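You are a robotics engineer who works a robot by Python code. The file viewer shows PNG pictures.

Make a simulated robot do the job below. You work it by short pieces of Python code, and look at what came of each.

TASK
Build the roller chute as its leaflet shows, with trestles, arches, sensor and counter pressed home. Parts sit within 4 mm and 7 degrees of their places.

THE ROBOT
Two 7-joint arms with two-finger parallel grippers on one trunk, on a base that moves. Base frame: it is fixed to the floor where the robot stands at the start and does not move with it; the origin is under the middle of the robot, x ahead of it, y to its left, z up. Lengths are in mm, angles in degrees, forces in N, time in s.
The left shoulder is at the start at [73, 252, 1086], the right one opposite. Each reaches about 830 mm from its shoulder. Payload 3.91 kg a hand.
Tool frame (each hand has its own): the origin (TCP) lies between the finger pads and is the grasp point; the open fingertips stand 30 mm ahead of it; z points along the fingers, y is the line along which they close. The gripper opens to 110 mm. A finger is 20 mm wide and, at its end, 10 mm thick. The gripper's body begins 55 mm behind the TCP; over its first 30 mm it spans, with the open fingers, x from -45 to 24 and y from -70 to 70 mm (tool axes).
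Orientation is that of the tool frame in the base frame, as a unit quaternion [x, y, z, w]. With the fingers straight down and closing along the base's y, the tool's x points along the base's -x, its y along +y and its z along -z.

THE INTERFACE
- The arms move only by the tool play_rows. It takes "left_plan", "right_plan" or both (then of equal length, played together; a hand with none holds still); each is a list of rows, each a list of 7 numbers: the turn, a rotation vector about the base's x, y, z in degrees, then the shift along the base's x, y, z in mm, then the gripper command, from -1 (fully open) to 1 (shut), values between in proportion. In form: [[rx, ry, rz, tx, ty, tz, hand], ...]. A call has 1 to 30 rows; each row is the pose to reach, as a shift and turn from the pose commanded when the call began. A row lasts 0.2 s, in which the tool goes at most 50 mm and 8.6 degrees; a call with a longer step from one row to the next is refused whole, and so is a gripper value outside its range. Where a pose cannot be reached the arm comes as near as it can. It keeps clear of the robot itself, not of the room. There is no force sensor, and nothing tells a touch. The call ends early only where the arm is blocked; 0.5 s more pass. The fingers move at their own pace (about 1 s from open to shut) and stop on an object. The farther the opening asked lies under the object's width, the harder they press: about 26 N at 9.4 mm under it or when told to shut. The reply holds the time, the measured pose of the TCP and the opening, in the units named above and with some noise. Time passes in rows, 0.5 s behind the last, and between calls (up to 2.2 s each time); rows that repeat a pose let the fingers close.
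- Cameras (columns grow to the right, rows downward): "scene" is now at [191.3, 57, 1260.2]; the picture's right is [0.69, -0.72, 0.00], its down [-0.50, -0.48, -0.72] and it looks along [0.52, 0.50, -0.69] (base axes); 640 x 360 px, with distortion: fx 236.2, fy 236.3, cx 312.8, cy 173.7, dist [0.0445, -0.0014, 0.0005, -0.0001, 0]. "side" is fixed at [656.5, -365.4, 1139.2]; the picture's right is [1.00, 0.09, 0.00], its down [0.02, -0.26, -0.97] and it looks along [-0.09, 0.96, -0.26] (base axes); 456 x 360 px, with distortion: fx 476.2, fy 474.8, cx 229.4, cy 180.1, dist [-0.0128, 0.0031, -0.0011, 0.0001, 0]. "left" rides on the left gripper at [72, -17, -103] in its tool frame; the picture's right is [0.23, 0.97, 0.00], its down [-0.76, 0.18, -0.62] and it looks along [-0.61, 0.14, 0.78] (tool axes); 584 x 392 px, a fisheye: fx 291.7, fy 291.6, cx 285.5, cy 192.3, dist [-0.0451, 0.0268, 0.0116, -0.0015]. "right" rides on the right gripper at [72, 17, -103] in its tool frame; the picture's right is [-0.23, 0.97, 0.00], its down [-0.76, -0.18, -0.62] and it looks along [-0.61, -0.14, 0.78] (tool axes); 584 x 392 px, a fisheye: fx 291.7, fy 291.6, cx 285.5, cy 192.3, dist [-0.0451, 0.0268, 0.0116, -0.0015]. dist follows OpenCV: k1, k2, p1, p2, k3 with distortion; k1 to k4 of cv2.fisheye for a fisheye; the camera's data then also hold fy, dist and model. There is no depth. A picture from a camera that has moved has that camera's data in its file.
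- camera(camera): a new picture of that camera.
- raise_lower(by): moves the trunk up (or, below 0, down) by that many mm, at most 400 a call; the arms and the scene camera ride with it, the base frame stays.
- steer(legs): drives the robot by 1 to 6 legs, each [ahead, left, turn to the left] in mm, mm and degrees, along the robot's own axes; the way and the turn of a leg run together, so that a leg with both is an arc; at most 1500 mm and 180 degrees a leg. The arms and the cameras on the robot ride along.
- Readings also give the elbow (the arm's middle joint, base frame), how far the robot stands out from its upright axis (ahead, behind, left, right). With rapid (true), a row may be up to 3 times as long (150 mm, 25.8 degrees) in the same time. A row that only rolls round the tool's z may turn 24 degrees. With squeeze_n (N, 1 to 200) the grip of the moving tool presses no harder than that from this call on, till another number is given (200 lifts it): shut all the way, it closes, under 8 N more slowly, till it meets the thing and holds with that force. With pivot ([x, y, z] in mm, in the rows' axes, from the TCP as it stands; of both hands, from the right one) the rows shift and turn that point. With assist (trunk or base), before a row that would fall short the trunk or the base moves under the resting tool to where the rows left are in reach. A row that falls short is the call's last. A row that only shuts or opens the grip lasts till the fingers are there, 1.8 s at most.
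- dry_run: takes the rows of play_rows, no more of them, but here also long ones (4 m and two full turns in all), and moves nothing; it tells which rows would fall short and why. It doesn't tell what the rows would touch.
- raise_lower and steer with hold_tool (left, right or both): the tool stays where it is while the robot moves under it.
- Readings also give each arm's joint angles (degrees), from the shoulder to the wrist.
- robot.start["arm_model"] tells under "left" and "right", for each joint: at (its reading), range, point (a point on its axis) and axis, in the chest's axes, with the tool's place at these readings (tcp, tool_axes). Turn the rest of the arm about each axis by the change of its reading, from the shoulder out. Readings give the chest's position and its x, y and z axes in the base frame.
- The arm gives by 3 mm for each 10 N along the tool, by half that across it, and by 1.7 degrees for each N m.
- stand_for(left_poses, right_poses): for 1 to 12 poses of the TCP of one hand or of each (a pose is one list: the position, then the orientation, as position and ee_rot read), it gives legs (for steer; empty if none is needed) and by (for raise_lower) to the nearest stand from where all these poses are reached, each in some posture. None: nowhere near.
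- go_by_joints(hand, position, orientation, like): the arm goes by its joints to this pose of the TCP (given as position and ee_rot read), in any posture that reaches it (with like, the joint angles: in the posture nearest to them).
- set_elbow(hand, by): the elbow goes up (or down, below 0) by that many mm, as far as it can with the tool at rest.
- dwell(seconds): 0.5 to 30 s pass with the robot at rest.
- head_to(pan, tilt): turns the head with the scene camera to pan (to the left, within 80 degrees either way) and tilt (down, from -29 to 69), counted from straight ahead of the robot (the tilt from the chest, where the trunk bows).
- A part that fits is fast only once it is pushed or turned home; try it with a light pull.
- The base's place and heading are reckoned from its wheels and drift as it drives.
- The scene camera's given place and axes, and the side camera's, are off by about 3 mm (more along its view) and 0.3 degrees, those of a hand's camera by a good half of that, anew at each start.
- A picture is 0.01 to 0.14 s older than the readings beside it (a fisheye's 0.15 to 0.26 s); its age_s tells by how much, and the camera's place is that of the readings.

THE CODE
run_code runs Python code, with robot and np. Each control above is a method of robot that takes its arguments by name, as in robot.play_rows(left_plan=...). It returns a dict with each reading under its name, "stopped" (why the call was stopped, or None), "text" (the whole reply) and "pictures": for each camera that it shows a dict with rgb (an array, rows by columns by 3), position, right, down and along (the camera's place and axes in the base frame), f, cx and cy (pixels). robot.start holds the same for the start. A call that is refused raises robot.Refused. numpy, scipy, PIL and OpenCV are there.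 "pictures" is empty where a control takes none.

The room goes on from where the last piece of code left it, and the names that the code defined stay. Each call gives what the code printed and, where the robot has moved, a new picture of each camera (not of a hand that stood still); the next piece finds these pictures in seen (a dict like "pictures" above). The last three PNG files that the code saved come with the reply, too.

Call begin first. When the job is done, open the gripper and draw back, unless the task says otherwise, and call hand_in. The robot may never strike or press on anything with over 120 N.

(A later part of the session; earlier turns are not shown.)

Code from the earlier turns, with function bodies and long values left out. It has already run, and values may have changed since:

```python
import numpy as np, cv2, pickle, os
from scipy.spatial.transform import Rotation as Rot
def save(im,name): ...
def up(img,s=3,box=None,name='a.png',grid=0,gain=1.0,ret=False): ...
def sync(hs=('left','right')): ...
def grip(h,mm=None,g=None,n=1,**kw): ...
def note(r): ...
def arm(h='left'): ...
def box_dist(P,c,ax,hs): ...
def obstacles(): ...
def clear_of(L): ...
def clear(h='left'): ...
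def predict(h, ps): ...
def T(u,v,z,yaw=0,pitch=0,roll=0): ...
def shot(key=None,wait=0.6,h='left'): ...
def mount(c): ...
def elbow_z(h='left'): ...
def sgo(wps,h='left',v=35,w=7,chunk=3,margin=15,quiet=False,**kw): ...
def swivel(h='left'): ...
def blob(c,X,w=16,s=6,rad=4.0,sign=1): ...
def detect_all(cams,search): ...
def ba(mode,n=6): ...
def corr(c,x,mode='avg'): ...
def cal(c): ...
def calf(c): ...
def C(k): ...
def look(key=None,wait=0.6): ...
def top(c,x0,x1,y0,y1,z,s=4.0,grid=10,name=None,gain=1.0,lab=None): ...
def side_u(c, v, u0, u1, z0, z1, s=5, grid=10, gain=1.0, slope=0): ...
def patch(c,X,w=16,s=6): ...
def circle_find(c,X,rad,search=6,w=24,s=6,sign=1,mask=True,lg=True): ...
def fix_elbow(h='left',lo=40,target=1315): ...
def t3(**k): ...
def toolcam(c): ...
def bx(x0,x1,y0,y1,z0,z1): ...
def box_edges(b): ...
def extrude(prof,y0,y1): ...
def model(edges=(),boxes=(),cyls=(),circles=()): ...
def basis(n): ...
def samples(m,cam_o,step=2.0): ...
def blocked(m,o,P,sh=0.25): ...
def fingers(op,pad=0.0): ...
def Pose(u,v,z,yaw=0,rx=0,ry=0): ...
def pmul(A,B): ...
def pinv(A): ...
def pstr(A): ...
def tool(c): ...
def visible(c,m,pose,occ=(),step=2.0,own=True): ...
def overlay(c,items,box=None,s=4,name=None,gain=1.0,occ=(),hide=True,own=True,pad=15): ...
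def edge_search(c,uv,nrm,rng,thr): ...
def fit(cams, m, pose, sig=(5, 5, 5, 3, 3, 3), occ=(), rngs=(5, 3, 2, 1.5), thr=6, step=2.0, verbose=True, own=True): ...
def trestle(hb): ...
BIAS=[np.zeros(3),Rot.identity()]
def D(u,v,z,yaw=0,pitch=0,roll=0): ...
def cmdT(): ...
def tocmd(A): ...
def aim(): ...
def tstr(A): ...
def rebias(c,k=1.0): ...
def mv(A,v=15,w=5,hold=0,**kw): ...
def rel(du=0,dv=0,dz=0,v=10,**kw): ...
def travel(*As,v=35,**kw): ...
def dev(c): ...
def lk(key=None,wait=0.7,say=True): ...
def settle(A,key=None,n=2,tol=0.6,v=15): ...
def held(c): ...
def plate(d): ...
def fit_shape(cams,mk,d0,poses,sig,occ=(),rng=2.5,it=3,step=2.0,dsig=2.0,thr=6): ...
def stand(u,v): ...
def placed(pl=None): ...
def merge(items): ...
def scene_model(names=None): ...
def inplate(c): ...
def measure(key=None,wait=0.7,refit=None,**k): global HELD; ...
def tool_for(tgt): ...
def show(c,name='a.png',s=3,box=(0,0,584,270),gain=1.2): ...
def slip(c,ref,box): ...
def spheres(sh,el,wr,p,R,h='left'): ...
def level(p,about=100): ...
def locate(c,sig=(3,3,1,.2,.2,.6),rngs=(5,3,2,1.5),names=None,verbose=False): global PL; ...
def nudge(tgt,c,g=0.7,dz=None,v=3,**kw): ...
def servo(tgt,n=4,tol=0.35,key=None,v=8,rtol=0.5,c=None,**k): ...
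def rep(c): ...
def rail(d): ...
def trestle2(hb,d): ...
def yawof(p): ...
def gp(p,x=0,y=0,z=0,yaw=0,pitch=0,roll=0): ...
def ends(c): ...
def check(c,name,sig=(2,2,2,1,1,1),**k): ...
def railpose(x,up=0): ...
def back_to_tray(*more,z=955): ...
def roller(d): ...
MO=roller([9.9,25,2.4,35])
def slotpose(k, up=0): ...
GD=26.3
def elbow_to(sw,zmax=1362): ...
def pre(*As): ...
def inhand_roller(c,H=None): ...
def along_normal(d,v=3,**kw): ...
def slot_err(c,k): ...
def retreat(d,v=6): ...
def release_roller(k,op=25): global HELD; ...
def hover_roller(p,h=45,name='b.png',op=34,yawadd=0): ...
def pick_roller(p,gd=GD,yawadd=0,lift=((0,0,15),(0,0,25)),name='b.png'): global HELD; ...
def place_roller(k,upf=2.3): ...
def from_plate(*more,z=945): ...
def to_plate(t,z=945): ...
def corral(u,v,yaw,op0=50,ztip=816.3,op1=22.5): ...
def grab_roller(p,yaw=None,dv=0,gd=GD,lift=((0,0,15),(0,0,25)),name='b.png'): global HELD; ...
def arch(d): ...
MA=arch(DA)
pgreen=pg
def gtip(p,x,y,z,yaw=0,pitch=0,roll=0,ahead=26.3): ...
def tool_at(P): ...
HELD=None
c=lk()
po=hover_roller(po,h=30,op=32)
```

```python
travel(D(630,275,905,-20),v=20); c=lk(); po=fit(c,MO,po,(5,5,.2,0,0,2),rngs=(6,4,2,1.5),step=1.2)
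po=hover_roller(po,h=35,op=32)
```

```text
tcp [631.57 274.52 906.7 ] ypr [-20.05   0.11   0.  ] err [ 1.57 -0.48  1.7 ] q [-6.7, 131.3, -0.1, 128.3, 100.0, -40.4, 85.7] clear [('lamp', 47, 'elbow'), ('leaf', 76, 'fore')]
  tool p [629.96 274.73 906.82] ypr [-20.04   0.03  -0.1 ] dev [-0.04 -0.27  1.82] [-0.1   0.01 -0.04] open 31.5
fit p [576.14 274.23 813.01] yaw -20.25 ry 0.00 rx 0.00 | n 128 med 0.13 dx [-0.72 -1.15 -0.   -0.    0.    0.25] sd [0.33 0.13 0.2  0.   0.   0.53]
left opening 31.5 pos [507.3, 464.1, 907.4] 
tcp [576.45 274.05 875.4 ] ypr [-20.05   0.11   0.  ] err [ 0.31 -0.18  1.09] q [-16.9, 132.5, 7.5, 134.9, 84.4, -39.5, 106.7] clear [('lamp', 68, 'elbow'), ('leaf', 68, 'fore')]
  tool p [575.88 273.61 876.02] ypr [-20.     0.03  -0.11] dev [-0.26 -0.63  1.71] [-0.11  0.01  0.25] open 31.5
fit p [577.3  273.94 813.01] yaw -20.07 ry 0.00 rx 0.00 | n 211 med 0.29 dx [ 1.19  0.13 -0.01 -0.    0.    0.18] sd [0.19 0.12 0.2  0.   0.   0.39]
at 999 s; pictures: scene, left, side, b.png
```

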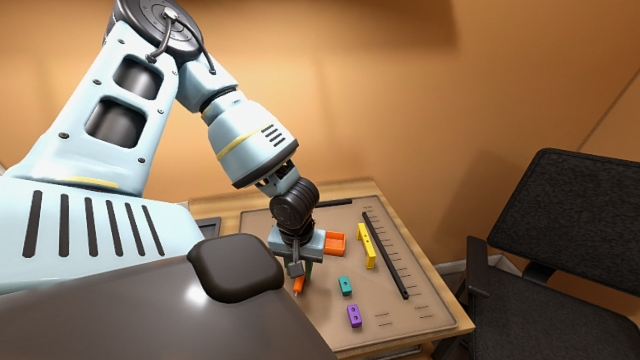

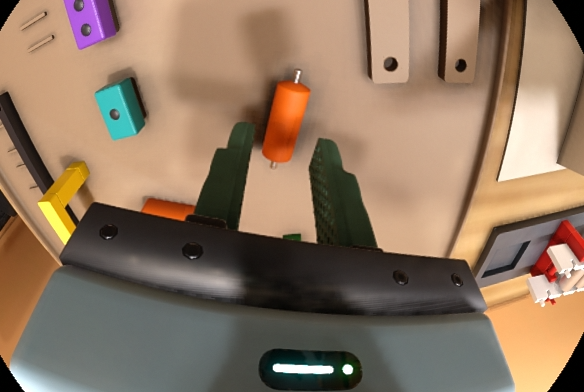

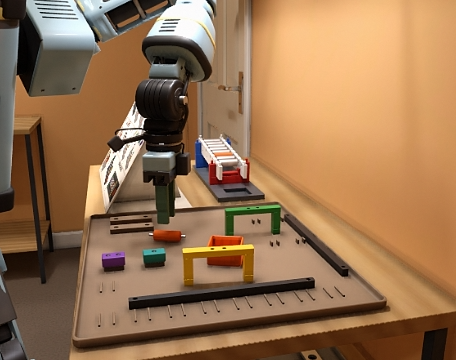

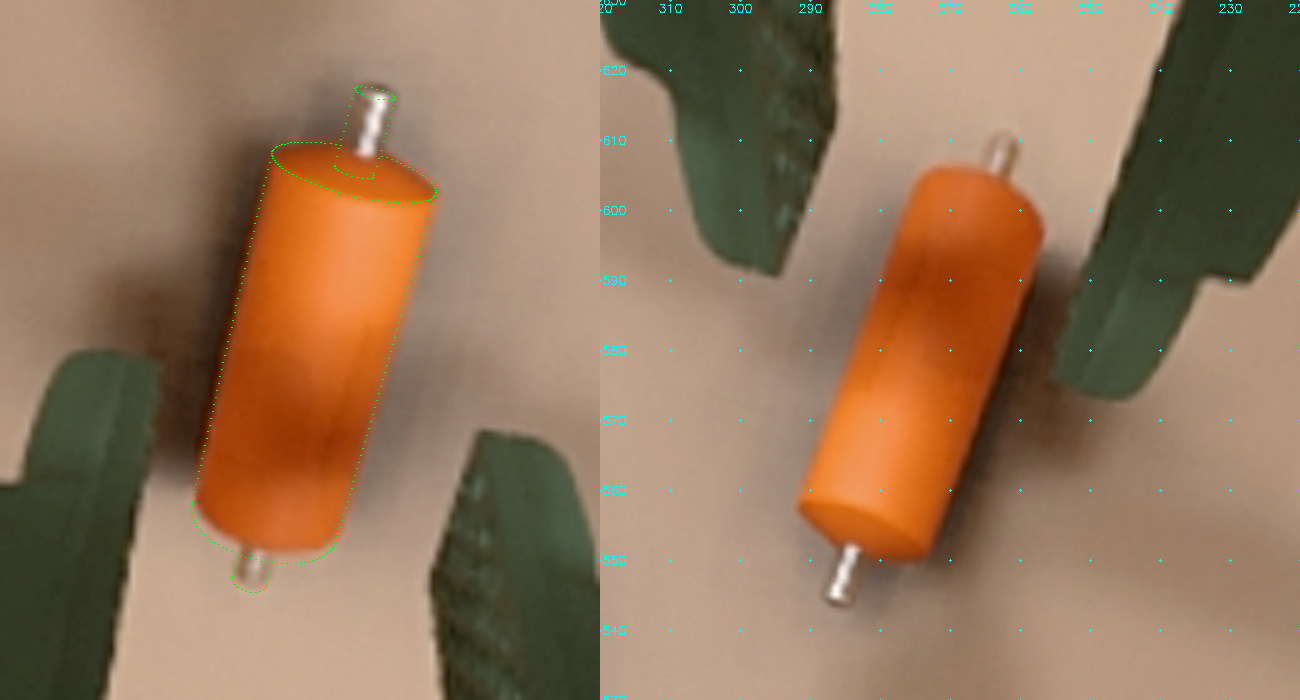

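```python
pick_roller(po); travel(D(610,270,905,-15),D(660,275,935,-5),v=25); c=place_roller(9)
```

```text
settled p [577.16 273.51 853.41] ypr [-20.04   0.02  -0.09] dev [-0.15 -0.43 -0.9 ] [-0.09  0.01  0.03] n 0
fit p [577.36 273.06 813.01] yaw -20.38 ry 0.00 rx -0.00 | n 206 med 0.35 dx [ 0.35 -0.81  0.01  0.    0.   -0.31] sd [0.17 0.1  0.2  0.   0.   0.31]
  settled p [576.38 274.32 839.92] ypr [-20.59   0.01  -0.05] dev [-0.98  1.26  0.6 ] [-0.05  0.01 -0.21] n 0
fit p [577.06 273.95 813.02] yaw -20.39 ry -0.00 rx 0.00 | n 198 med 0.34 dx [-0.59  0.73  0.01  0.   -0.   -0.02] sd [0.17 0.1  0.2  0.   0.   0.3 ]
  before closing p [-0.75 -0.08 26.9 ] yaw 179.80 ry -0.01 rx -179.95 {'lamp': (95, 'elbow'), 'leaflet': (56, 'fore'), 'stand': (120, 'body'), 'wall': (192, 'elbow')}
left opening 18.4 pos [456.7, 446.0, 839.9] 
  tool p [577.53 273.86 878.9 ] ypr [-20.6    0.    -0.07] dev [ 0.66  0.17 -0.72] [-0.05  0.02 -0.12] open 18.4
  in hand p [-0.93  0.07 27.01] yaw -179.79 ry -0.01 rx 180.00
tcp [661.02 275.01 934.6 ] ypr [-5.57 -0.2   0.25] err [ 0.2  -0.2   1.16] q [-0.5, 125.0, 0.4, 123.8, 104.9, -50.4, 91.0] clear [('lamp', 58, 'elbow'), ('leaf', 76, 'fore')]
  elbow 1351 -> 1312 swivel 26 -> 42 
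tcp [771.86 574.98 924.1 ] ypr [ 1.41 -0.01 30.87] err [0.33 0.27 0.15] q [38.3, 119.8, -56.6, 111.6, 92.2, -71.5, 65.5] clear [('lamp', 29, 'elbow'), ('leaf', 43, 'cam')]
     slot 9 across 0.39 along -1.31 up 39.18
  in hand p [-0.99  0.09 27.01] yaw -179.78 ry -0.77 rx 180.00
  part in plate: p [  0.15 -17.28  63.87] yaw -0.17 ry 0.25 rx 31.14 | plate [770.9 610.7 813.3] 1.7 | cmd z 899.1 open 18.4
  part in plate: p [ -0.08 -18.32  62.96] yaw -0.15 ry 0.27 rx 31.13 | plate [770.2 610.3 814. ] 1.65 | cmd z 898.6 open 18.4
  part in plate: p [  0.18 -17.35  63.87] yaw -0.15 ry 0.33 rx 31.15 | plate [770.8 609.7 812.2] 1.62 | cmd z 899.0 open 18.4
     slot 9 across 0.38 along 0.50 up 14.40
  part in plate: p [ -0.43 -16.62  57.02] yaw -0.15 ry 0.30 rx 31.13 | plate [770.3 609.6 813.4] 1.63 | cmd z 892.2 open 18.4
     slot 9 across -0.23 along 0.52 up 7.51
  part in plate: p [ -0.03 -16.55  52.11] yaw -0.16 ry 0.29 rx 31.12 | plate [771.  609.5 813.5] 1.63 | cmd z 887.0 open 18.4
     slot 9 across 0.17 along 0.08 up 2.63
  in hand p [-1.02 -0.02 27.05] yaw -179.93 ry -0.39 rx 180.00
{'lamp': (98, 'elbow'), 'leaflet': (58, 'fore'), 'stand': (83, 'cam'), 'wall': (115, 'fore')}
at 1023 s; pictures: scene, left, side, b.png, a.png
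```

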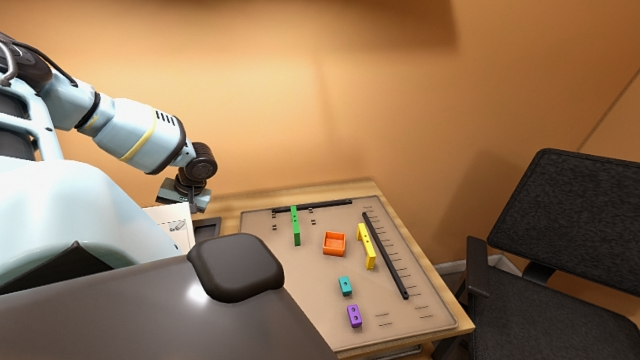

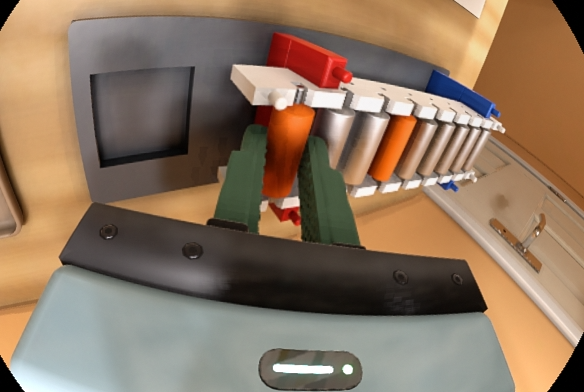

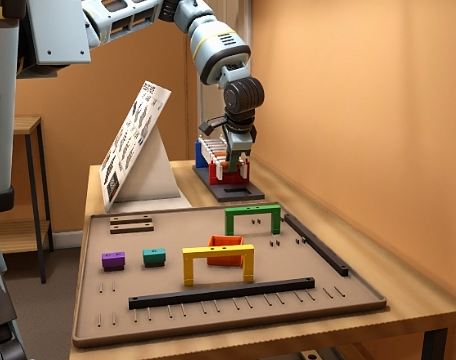

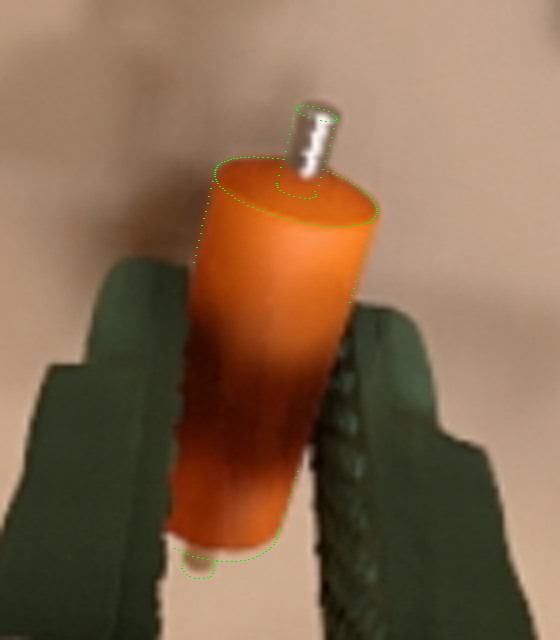

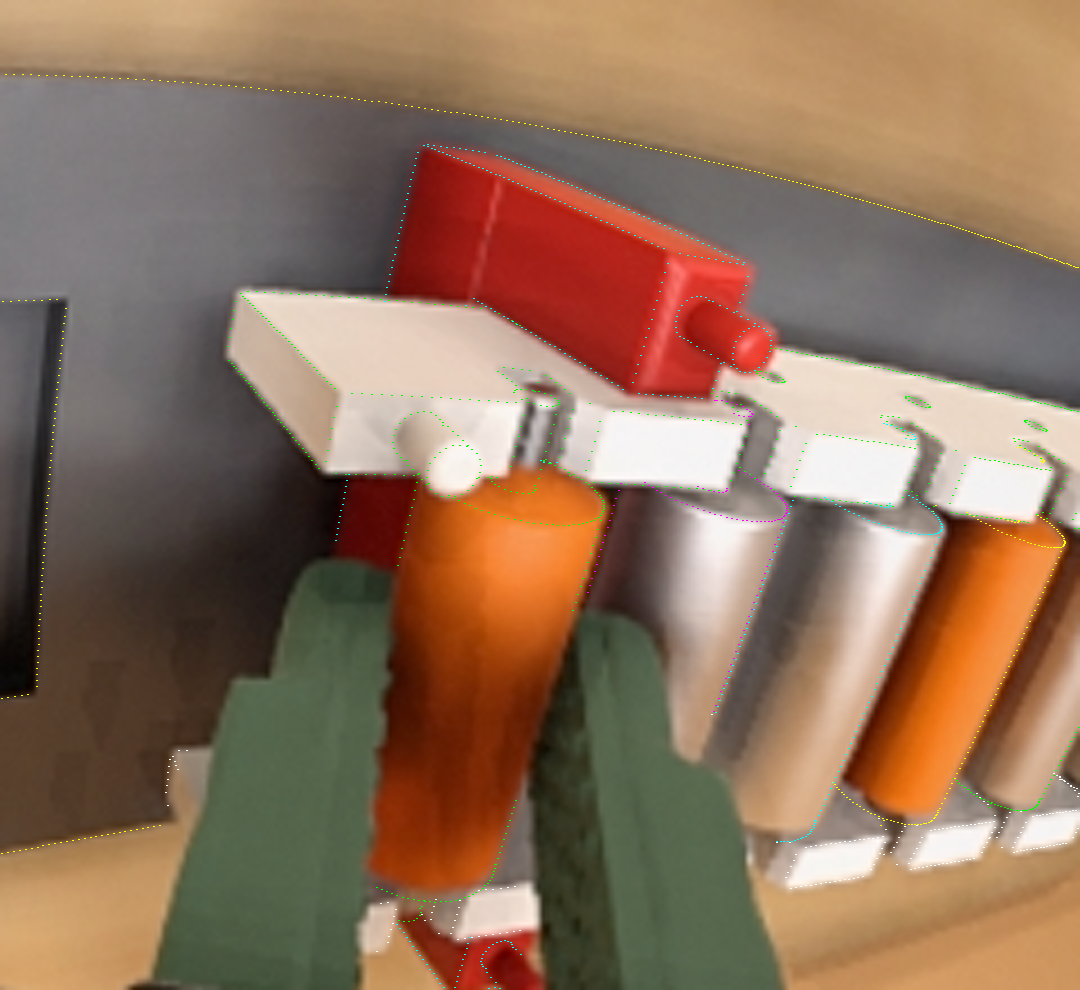

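```python
c=release_roller(9,24); show(c)
grip('left',50)
from_plate(D(790,280,940,-30),D(810,200,915,-90)); c=lk('b2a'); rebias(c); arm()
top(c,790,880,40,340,815,s=6,name='b.png')
```

```text
left opening 23.5 pos [543.0, 798.4, 888.3] 
  part in plate: - | plate [771.  609.9 813.8] 1.64 | cmd z 932.4 open 23.5
   ro9 p [ -0.32 -16.62  49.62] yaw -0.24 ry 0.25 rx 31.00 | off [-0.12 -0.27  0.13]
left opening 50.4 pos [543.5, 790.5, 934.3] 
  elbow 1212 -> 1313 swivel 74 -> 46 
tcp [811.07 200.49 914.3 ] ypr [-89.94  -0.25  -0.04] err [0.77 0.98 0.8 ] q [-32.6, 125.4, 27.6, 81.8, 116.4, -60.7, -20.3] clear [('lamp', 71, 'elbow'), ('leaf', 44, 'cam'), ('wall', 75, 'body')]
  tool p [810.57 199.67 914.15] ypr [-89.83  -0.13  -0.05] dev [ 0.57 -0.33 -0.85] [0.13 0.05 0.17] open 50.4
q [-32.5, 125.3, 27.6, 81.8, 116.4, -60.6, -20.1] sh [ 369.46  475.42 1156.8 ] el [ 690.68  447.2  1244.31] wr [ 811.11  199.6  1104.71] tcp [811.01 200.3  914.5 ]
at 1039 s; pictures: scene, left, side, a.png, b.png
```

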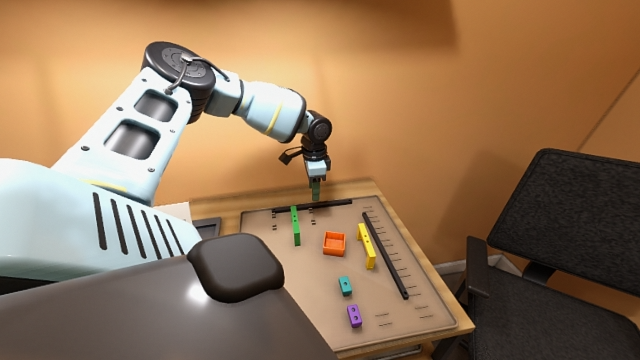

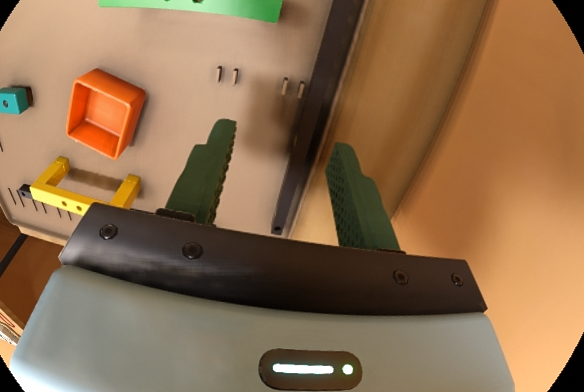

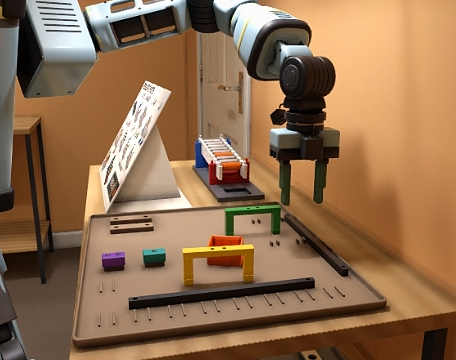

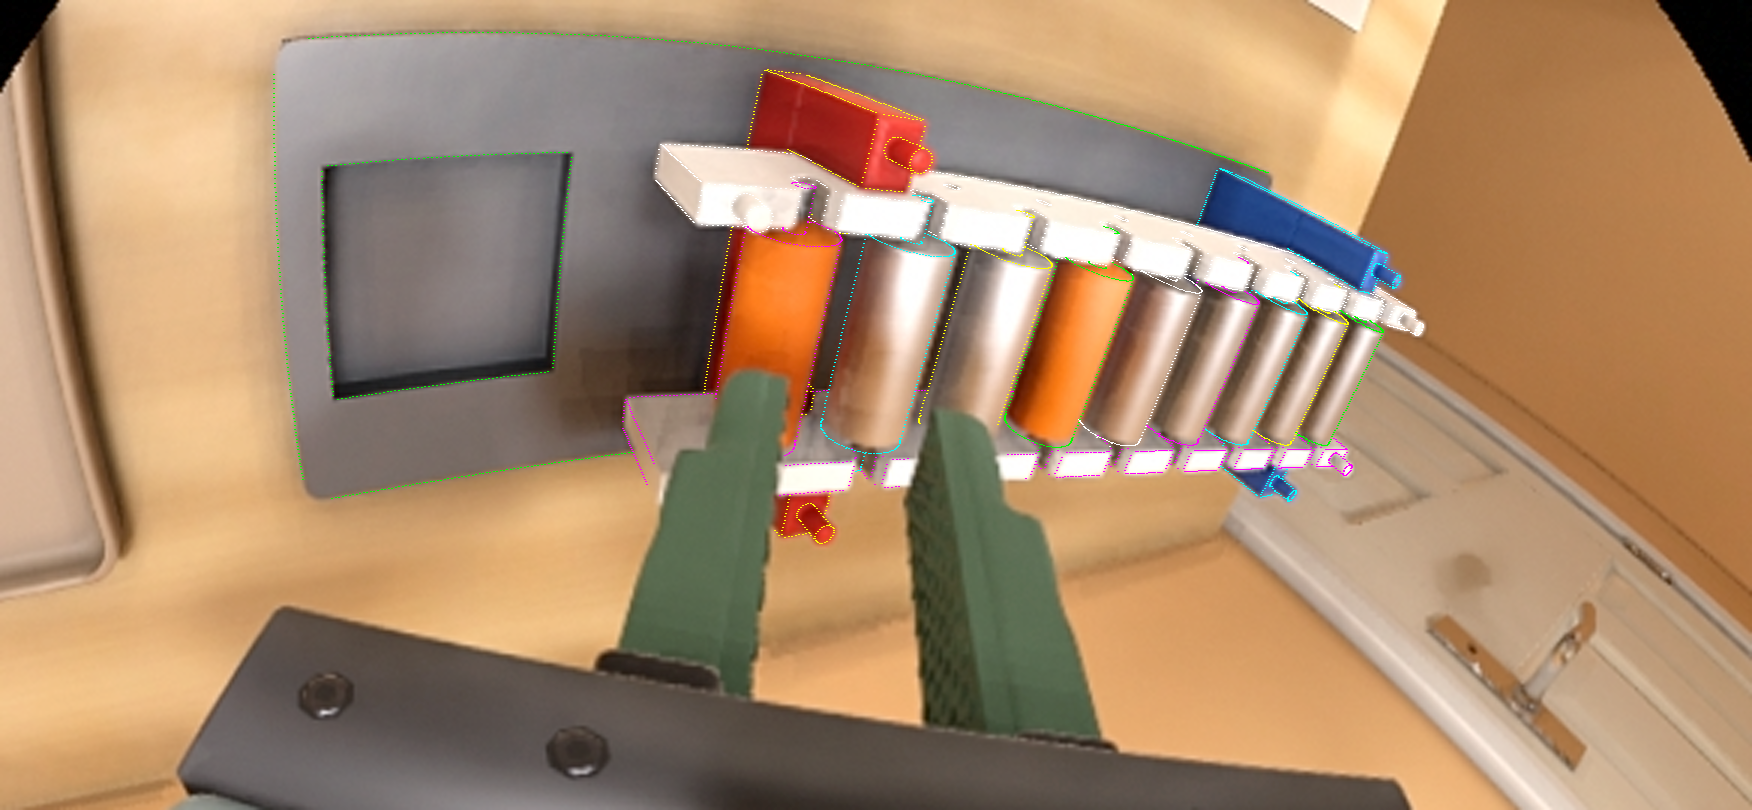

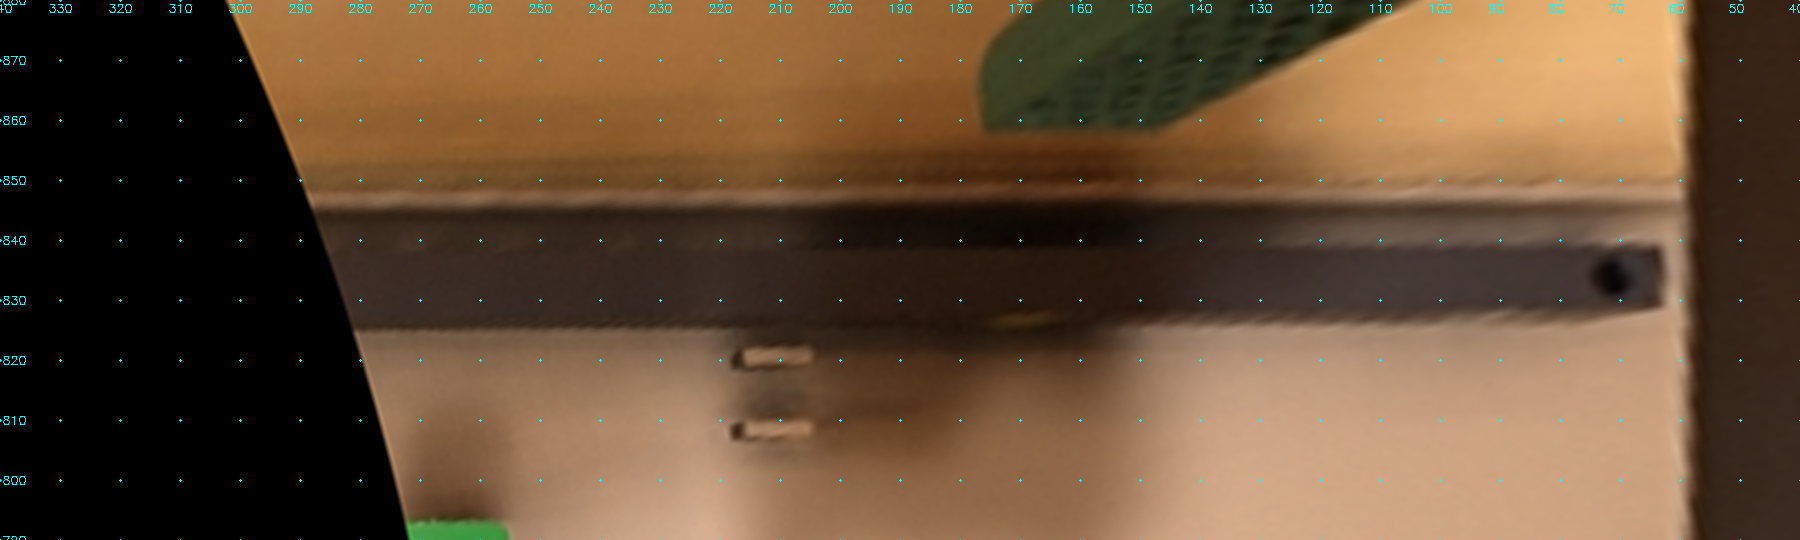

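```python
grip('left',70)
travel(D(845,170,880,-90),v=20); c1=lk('b2b'); rebias(c1)
travel(D(800,290,900,-90),v=20); c2=lk('b2c'); rebias(c2)
travel(D(835,300,890,-90),v=20); c3=lk('b2d'); rebias(c3)
a=top(c1,800,870,50,250,815,s=9,gain=1.5); b=top(c3,800,870,160,360,815,s=9,gain=1.5); save(np.vstack([a,b]),'a.png'); up(c2,3,(0,0,584,270),'b.png',gain=1.5)
```

```text
left opening 69.4 pos [702.4, 452.2, 914.5] 
  elbow 1244 -> 1297 swivel 52 -> 25 
tcp [842.83 170.69 880.4 ] ypr [-89.78  -0.09  -0.07] err [-1.9   0.85  1.05] q [-42.0, 138.0, 18.6, 65.0, 137.7, -54.1, -34.8] clear [('wall', 46, 'fore')]
  tool p [844.97 169.96 880.04] ypr [-89.79  -0.15  -0.11] dev [-0.03 -0.04  0.04] [0.15 0.11 0.21] open 69.4
tcp [799.69 290.74 900.5 ] ypr [-90.35   0.4    0.43] err [-0.07  0.86  1.19] q [-13.1, 121.8, 0.4, 96.2, 117.1, -49.2, -23.1] clear [('wall', 59, 'fore')]
  tool p [799.51 290.57 900.62] ypr [-90.29   0.18   0.36] dev [-0.49  0.57  0.62] [-0.18 -0.36 -0.29] open 69.4
tcp [834.33 300.23 889.6 ] ypr [-89.94   0.11  -0.35] err [-0.92  0.92  0.91] q [-18.7, 119.2, 4.5, 87.4, 119.5, -51.9, -30.3] clear [('wall', 55, 'fore')]
  tool p [834.47 300.78 889.54] ypr [-89.85   0.06  -0.25] dev [-0.53  0.78 -0.46] [-0.06  0.25  0.15] open 69.4
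at 1049 s; pictures: scene, left, side, a.png, b.png
```

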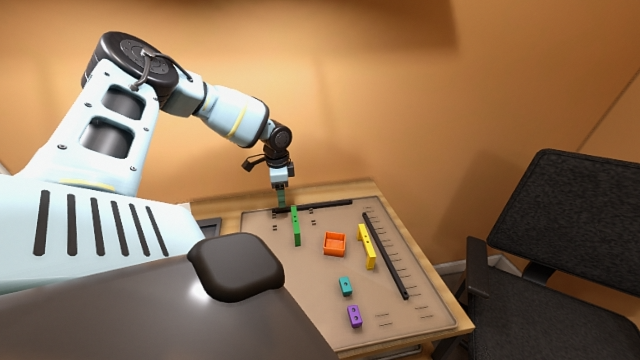

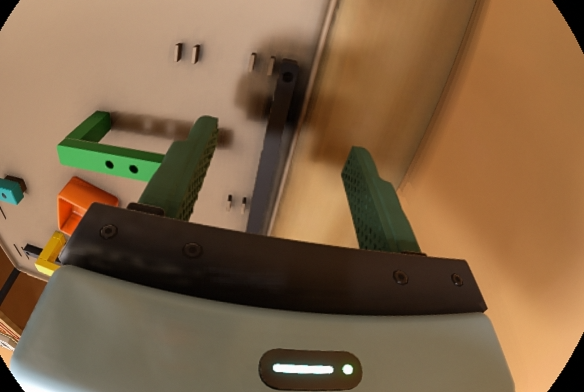

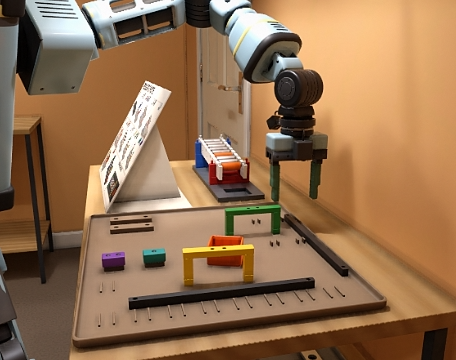

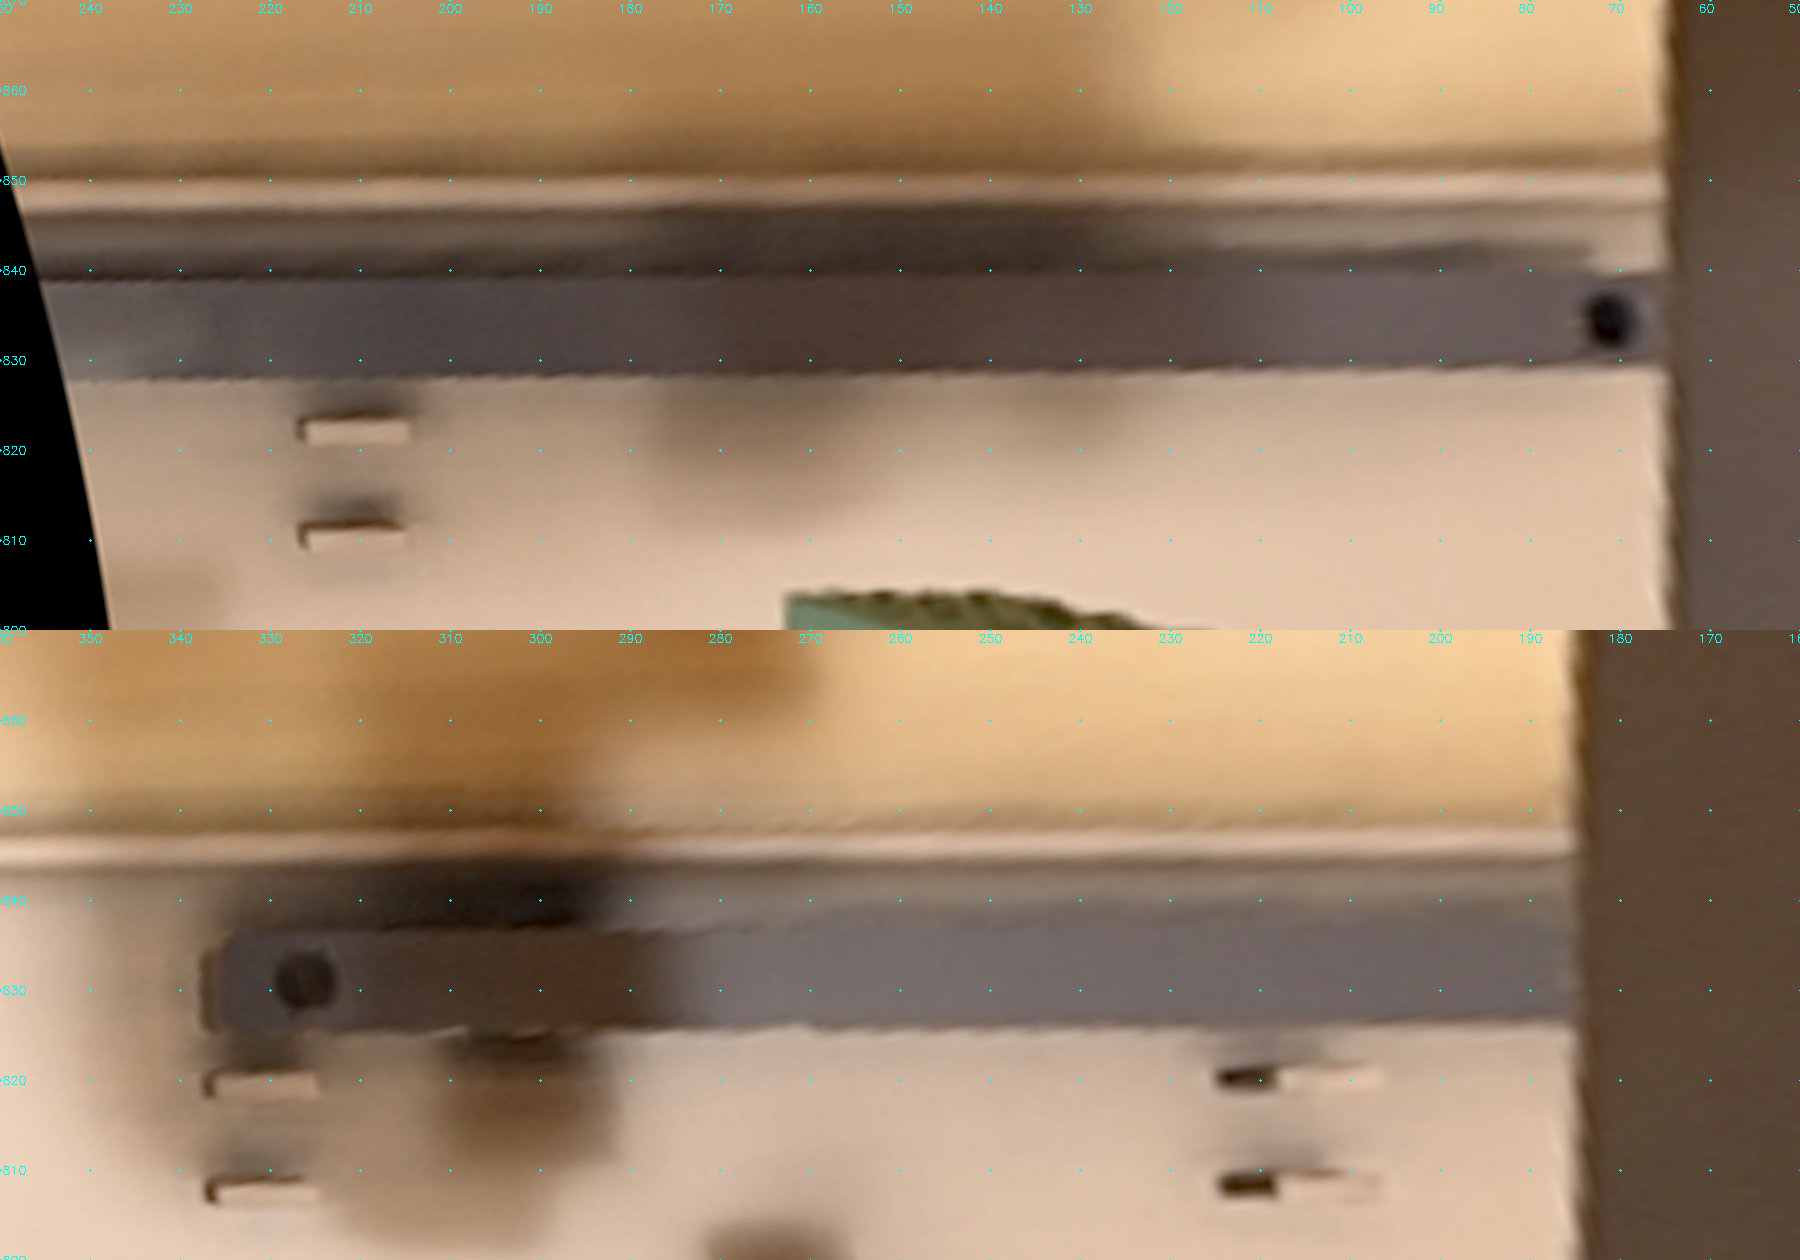

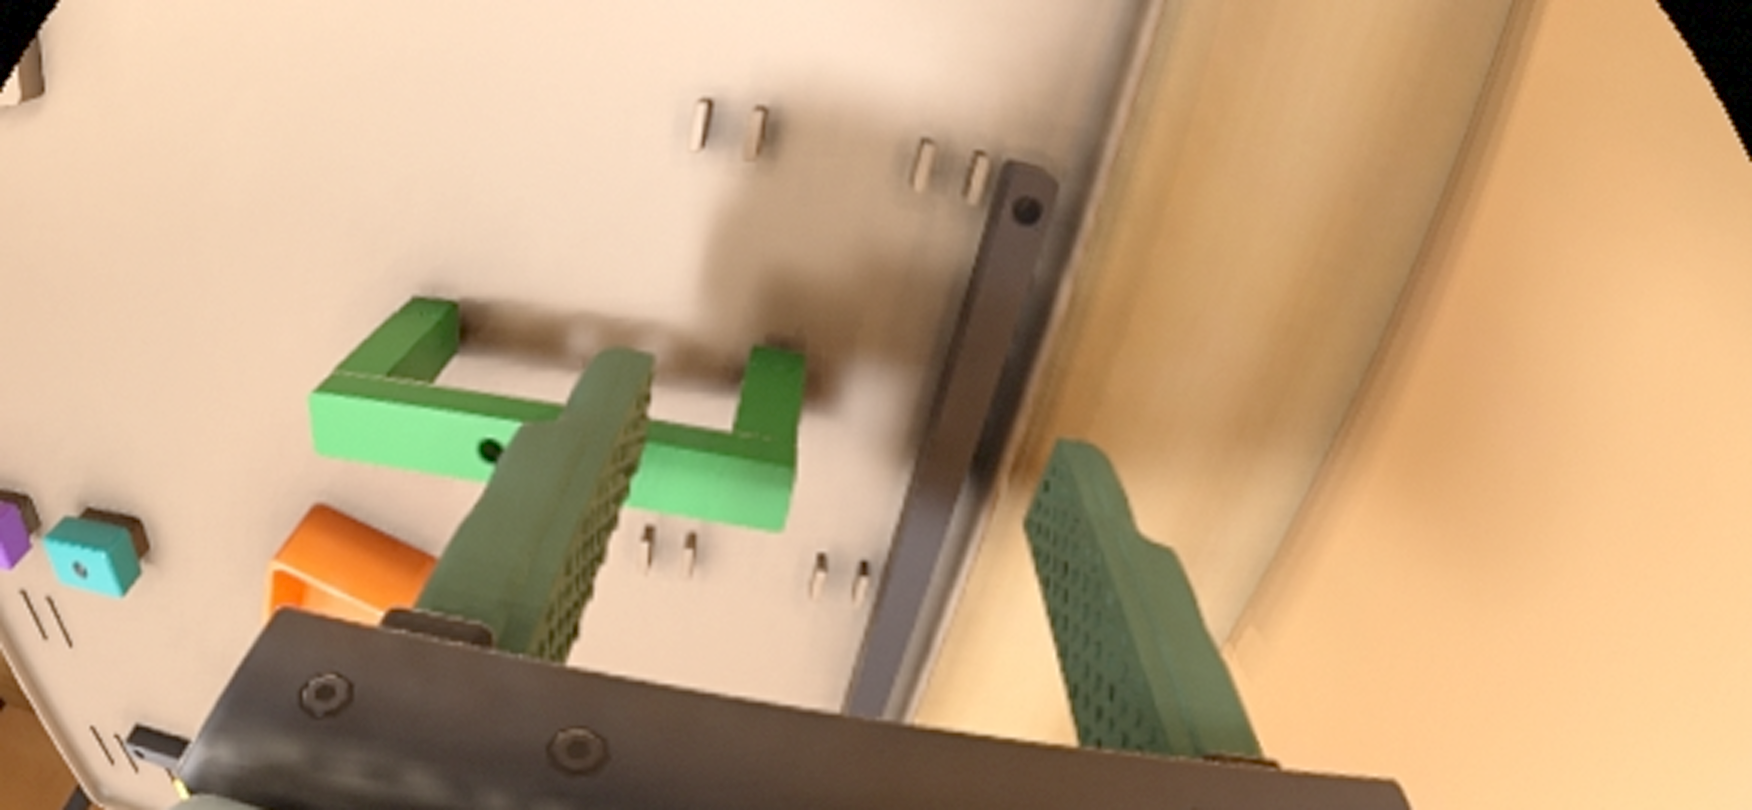

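```python
fit(c2,MA,pgreen,(3,3,1,.1,.1,2)); print(pstr(pgreen))
def bar(d):
    L,W,H,hx,hr=d; b=bx(-L,L,-W,W,-H,0)
    return model(box_edges(b),[b],[],[((s*hx,0,0),(0,0,1),hr) for s in(1,-1)])
cs=[C(k) for k in('b2a','b2b','b2c','b2d','x1','o1','ga2')]
d0=[136,5.35,12,127.3,3.2]
pb=fit(cs,bar(d0),Pose(832.5,198.5,815,-89.5),(3,3,2,.1,.1,1),rngs=(3,2,1.5),thr=3)
out=fit_shape(cs,bar,d0,[pb]*len(cs),(1,1,.5,.1,.1,.3),thr=3,rng=2)
for p_ in out[1]: print(pstr(p_))
ims=[overlay(C(k),[(bar(out[0]),p_)],box=b,s=6,gain=1.6) for k,p_,b in zip(('b2a','b2c','x1'),(out[1][0],out[1][2],out[1][4]),[(240,130,340,250),(290,30,390,150),(50,110,150,230)])]
save(np.hstack(ims),'a.png')
```

```text
fit p [739.27 267.77 858.66] yaw 0.11 ry -0.43 rx -0.17 | n 239 med 0.21 dx [ 0.68  2.28 -1.02 -0.01  0.01  0.6 ] sd [0.2  0.29 0.45 0.1  0.1  0.17]
p [738.57 265.5  859.69] yaw -0.49 ry -0.44 rx -0.16
fit p [833.02 199.21 814.66] yaw -89.28 ry 0.13 rx -0.03 | n 1897 med 0.32 dx [-0.71  0.52 -0.34 -0.03  0.13  0.22] sd [0.21 0.07 0.15 0.1  0.08 0.04]
[135.95   5.54  12.2  126.96   3.27]
[135.64   5.57  12.22 126.5    3.29]
[135.5    5.58  12.23 126.37   3.29]
p [832.95 199.21 814.84] yaw -89.63 ry 0.13 rx -0.01
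p [833.55 199.21 814.51] yaw -89.54 ry 0.13 rx -0.09
p [832.51 200.   814.6 ] yaw -89.63 ry 0.13 rx -0.05
p [831.71 199.7  814.7 ] yaw -89.67 ry 0.14 rx 0.06
p [833.39 199.72 814.96] yaw -89.46 ry 0.17 rx -0.04
p [833.5  197.17 814.5 ] yaw -89.39 ry 0.15 rx -0.03
p [832.94 198.78 815.05] yaw -89.42 ry 0.13 rx -0.03
at 1049 s; pictures: a.png
```

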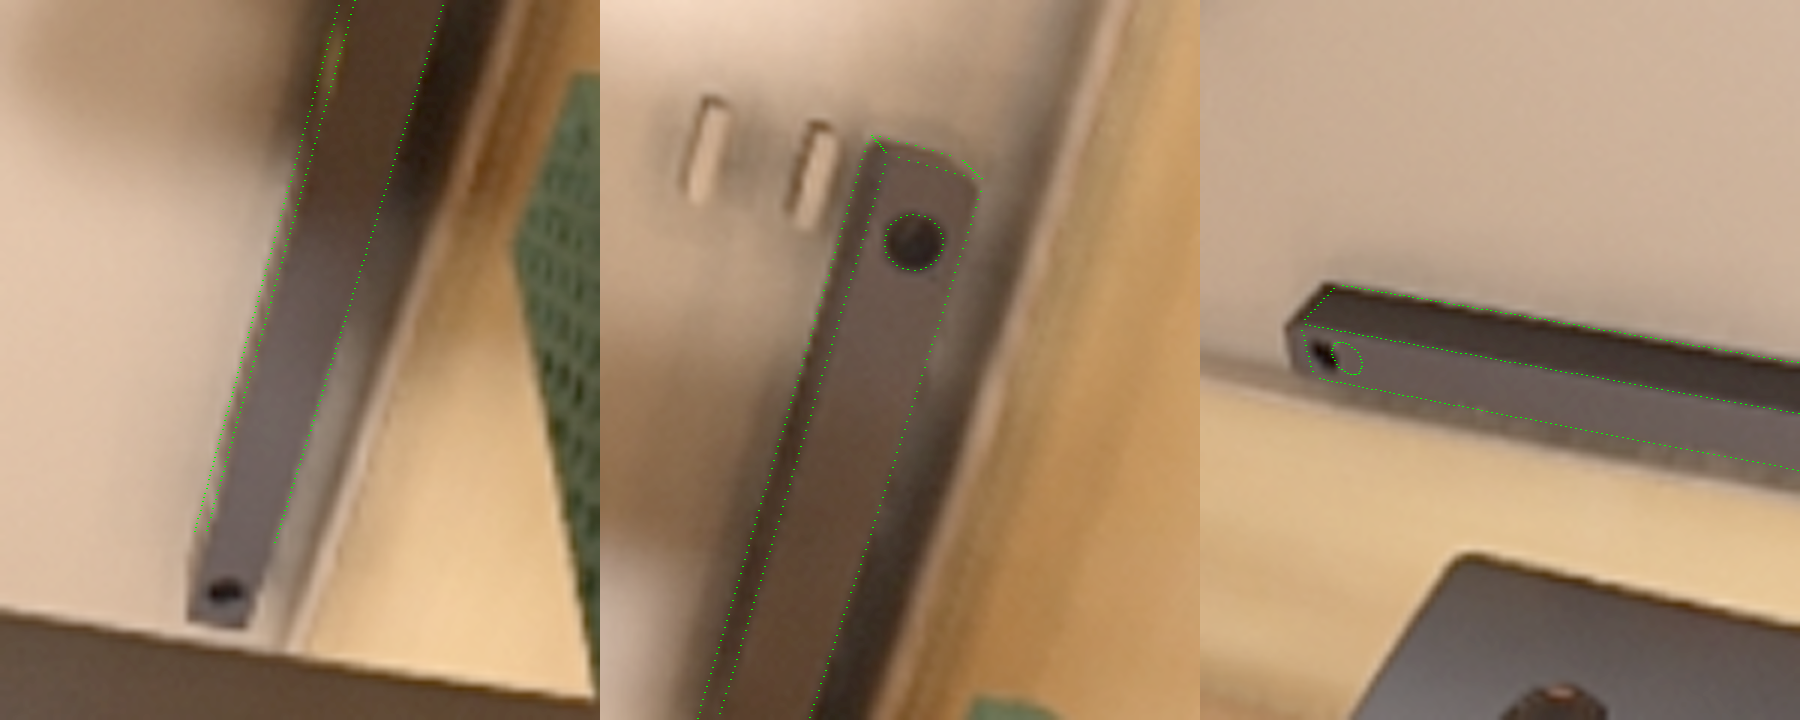

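```python
import matplotlib
ims=[]
for k in('b2b','b2a','x1','ga4','ga3'):
    c=C(k); print(k,np.round(c['position']))
    ims.append(top(c,810,865,130,170,815,s=10,gain=1.4))
save(np.hstack(ims),'a.png')
```

```text
Traceback (most recent call last):
  File "code123", line 1, in <module>
    import matplotlib
ModuleNotFoundError: No module named 'matplotlib'
at 1049 s; pictures: none, as the robot has not moved
```

```python
ims=[]
for k in('b2b','b2a','x1','o1','o2'):
    c=C(k); print(k,np.round(c['position']))
    ims.append(top(c,810,865,130,165,815,s=11,gain=1.4))
save(np.hstack(ims),'a.png')
```

```text
b2b [829. 243. 983.]
b2a [ 795.  273. 1017.]
x1 [ 665.  251. 1013.]
o1 [ 628.  313. 1044.]
o2 [ 586.  296. 1033.]
at 1049 s; pictures: a.png
```

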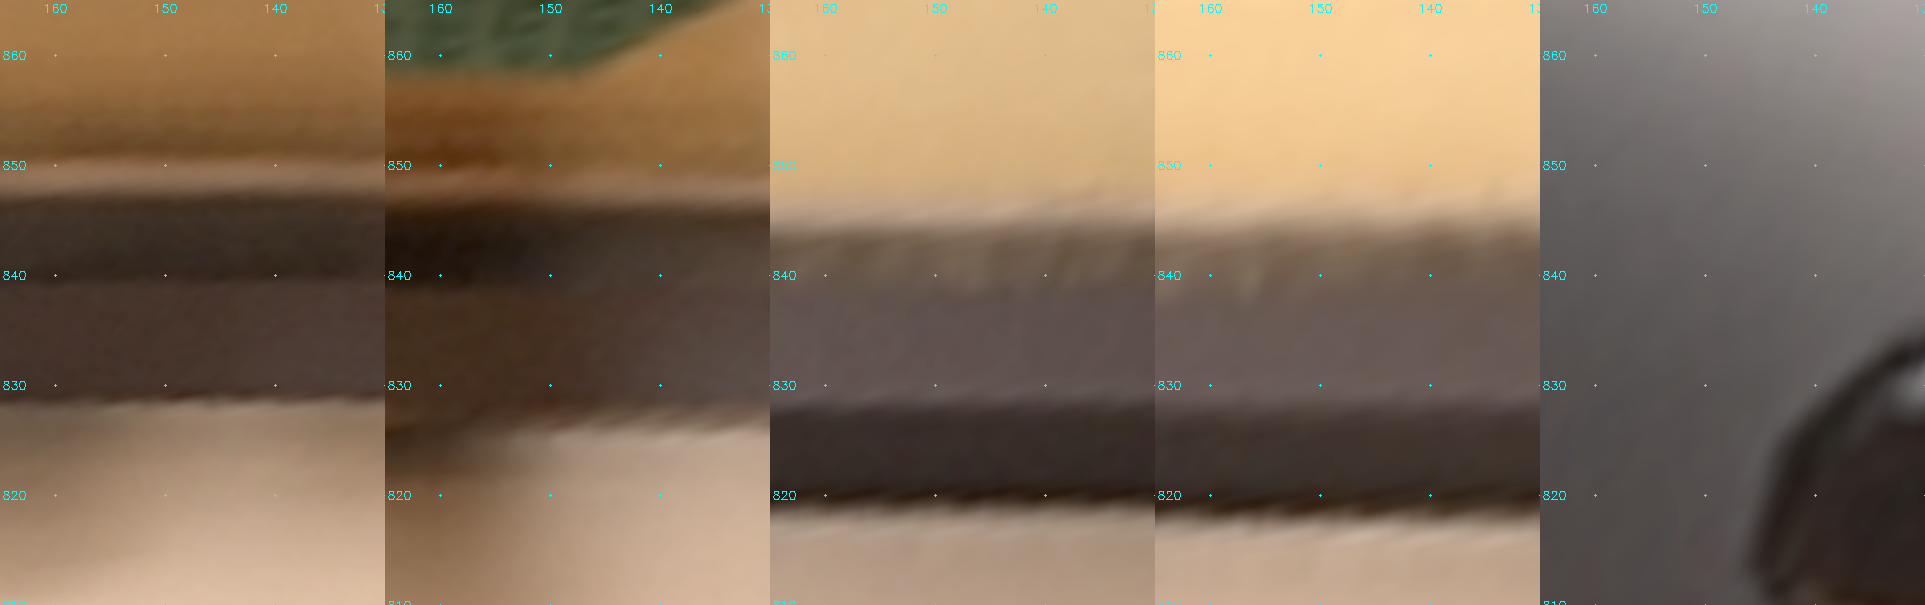

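```python
DB=[135.5,5.55,12,127.25,3.3]; MG=bar(DB)
pb=Pose(832.3,199.3,815,-89.6)
grip('left',27)
c=settle(gp(pb,-69,-4.3,50),n=1,v=12); pb=fit(c,MG,pb,(2,2,.2,.05,.05,.5),rngs=(3,2,1.5),thr=3)
c=settle(gp(pb,-69,-4.3,35),n=1,v=6); pb=fit(c,MG,pb,(2,2,.2,.05,.05,.5),rngs=(3,2,1.5),thr=3); print(pstr(pmul(pinv(tool(c)),pb)),clear())
a=overlay(c,[(MG,pb)],box=(200,0,400,250),s=4,gain=1.5); b=top(c,800,860,240,345,815,s=8,gain=1.5); save(a,'a.png'); save(b,'b.png')
```

```text
left opening 26.6 pos [692.0, 554.1, 889.7] 
  settled p [827.97 267.63 865.78] ypr [-89.33  -0.32   0.47] dev [ 0.45 -0.64  0.78] [ 0.33 -0.46  0.27] n 1
fit p [832.79 199.41 815.01] yaw -89.59 ry 0.00 rx -0.00 | n 233 med 0.24 dx [-0.11  0.49  0.01 -0.    0.    0.01] sd [0.28 0.18 0.2  0.05 0.05 0.11]
  settled p [829.86 269.37 849.65] ypr [-89.85   0.02  -0.14] dev [ 1.86  0.99 -0.36] [-0.02  0.14 -0.26] n 1
fit p [833.46 199.49 815.03] yaw -89.62 ry 0.00 rx -0.00 | n 206 med 0.25 dx [-0.07  0.67  0.01 -0.    0.   -0.03] sd [0.26 0.2  0.2  0.05 0.05 0.12]
p [-69.88   3.5   34.63] yaw 179.77 ry -0.02 rx -179.86 {'lamp': (135, 'elbow'), 'leaflet': (87, 'upper'), 'stand': (168, 'cam'), 'wall': (58, 'fore')}
at 1056 s; pictures: scene, left, side, a.png, b.png
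```

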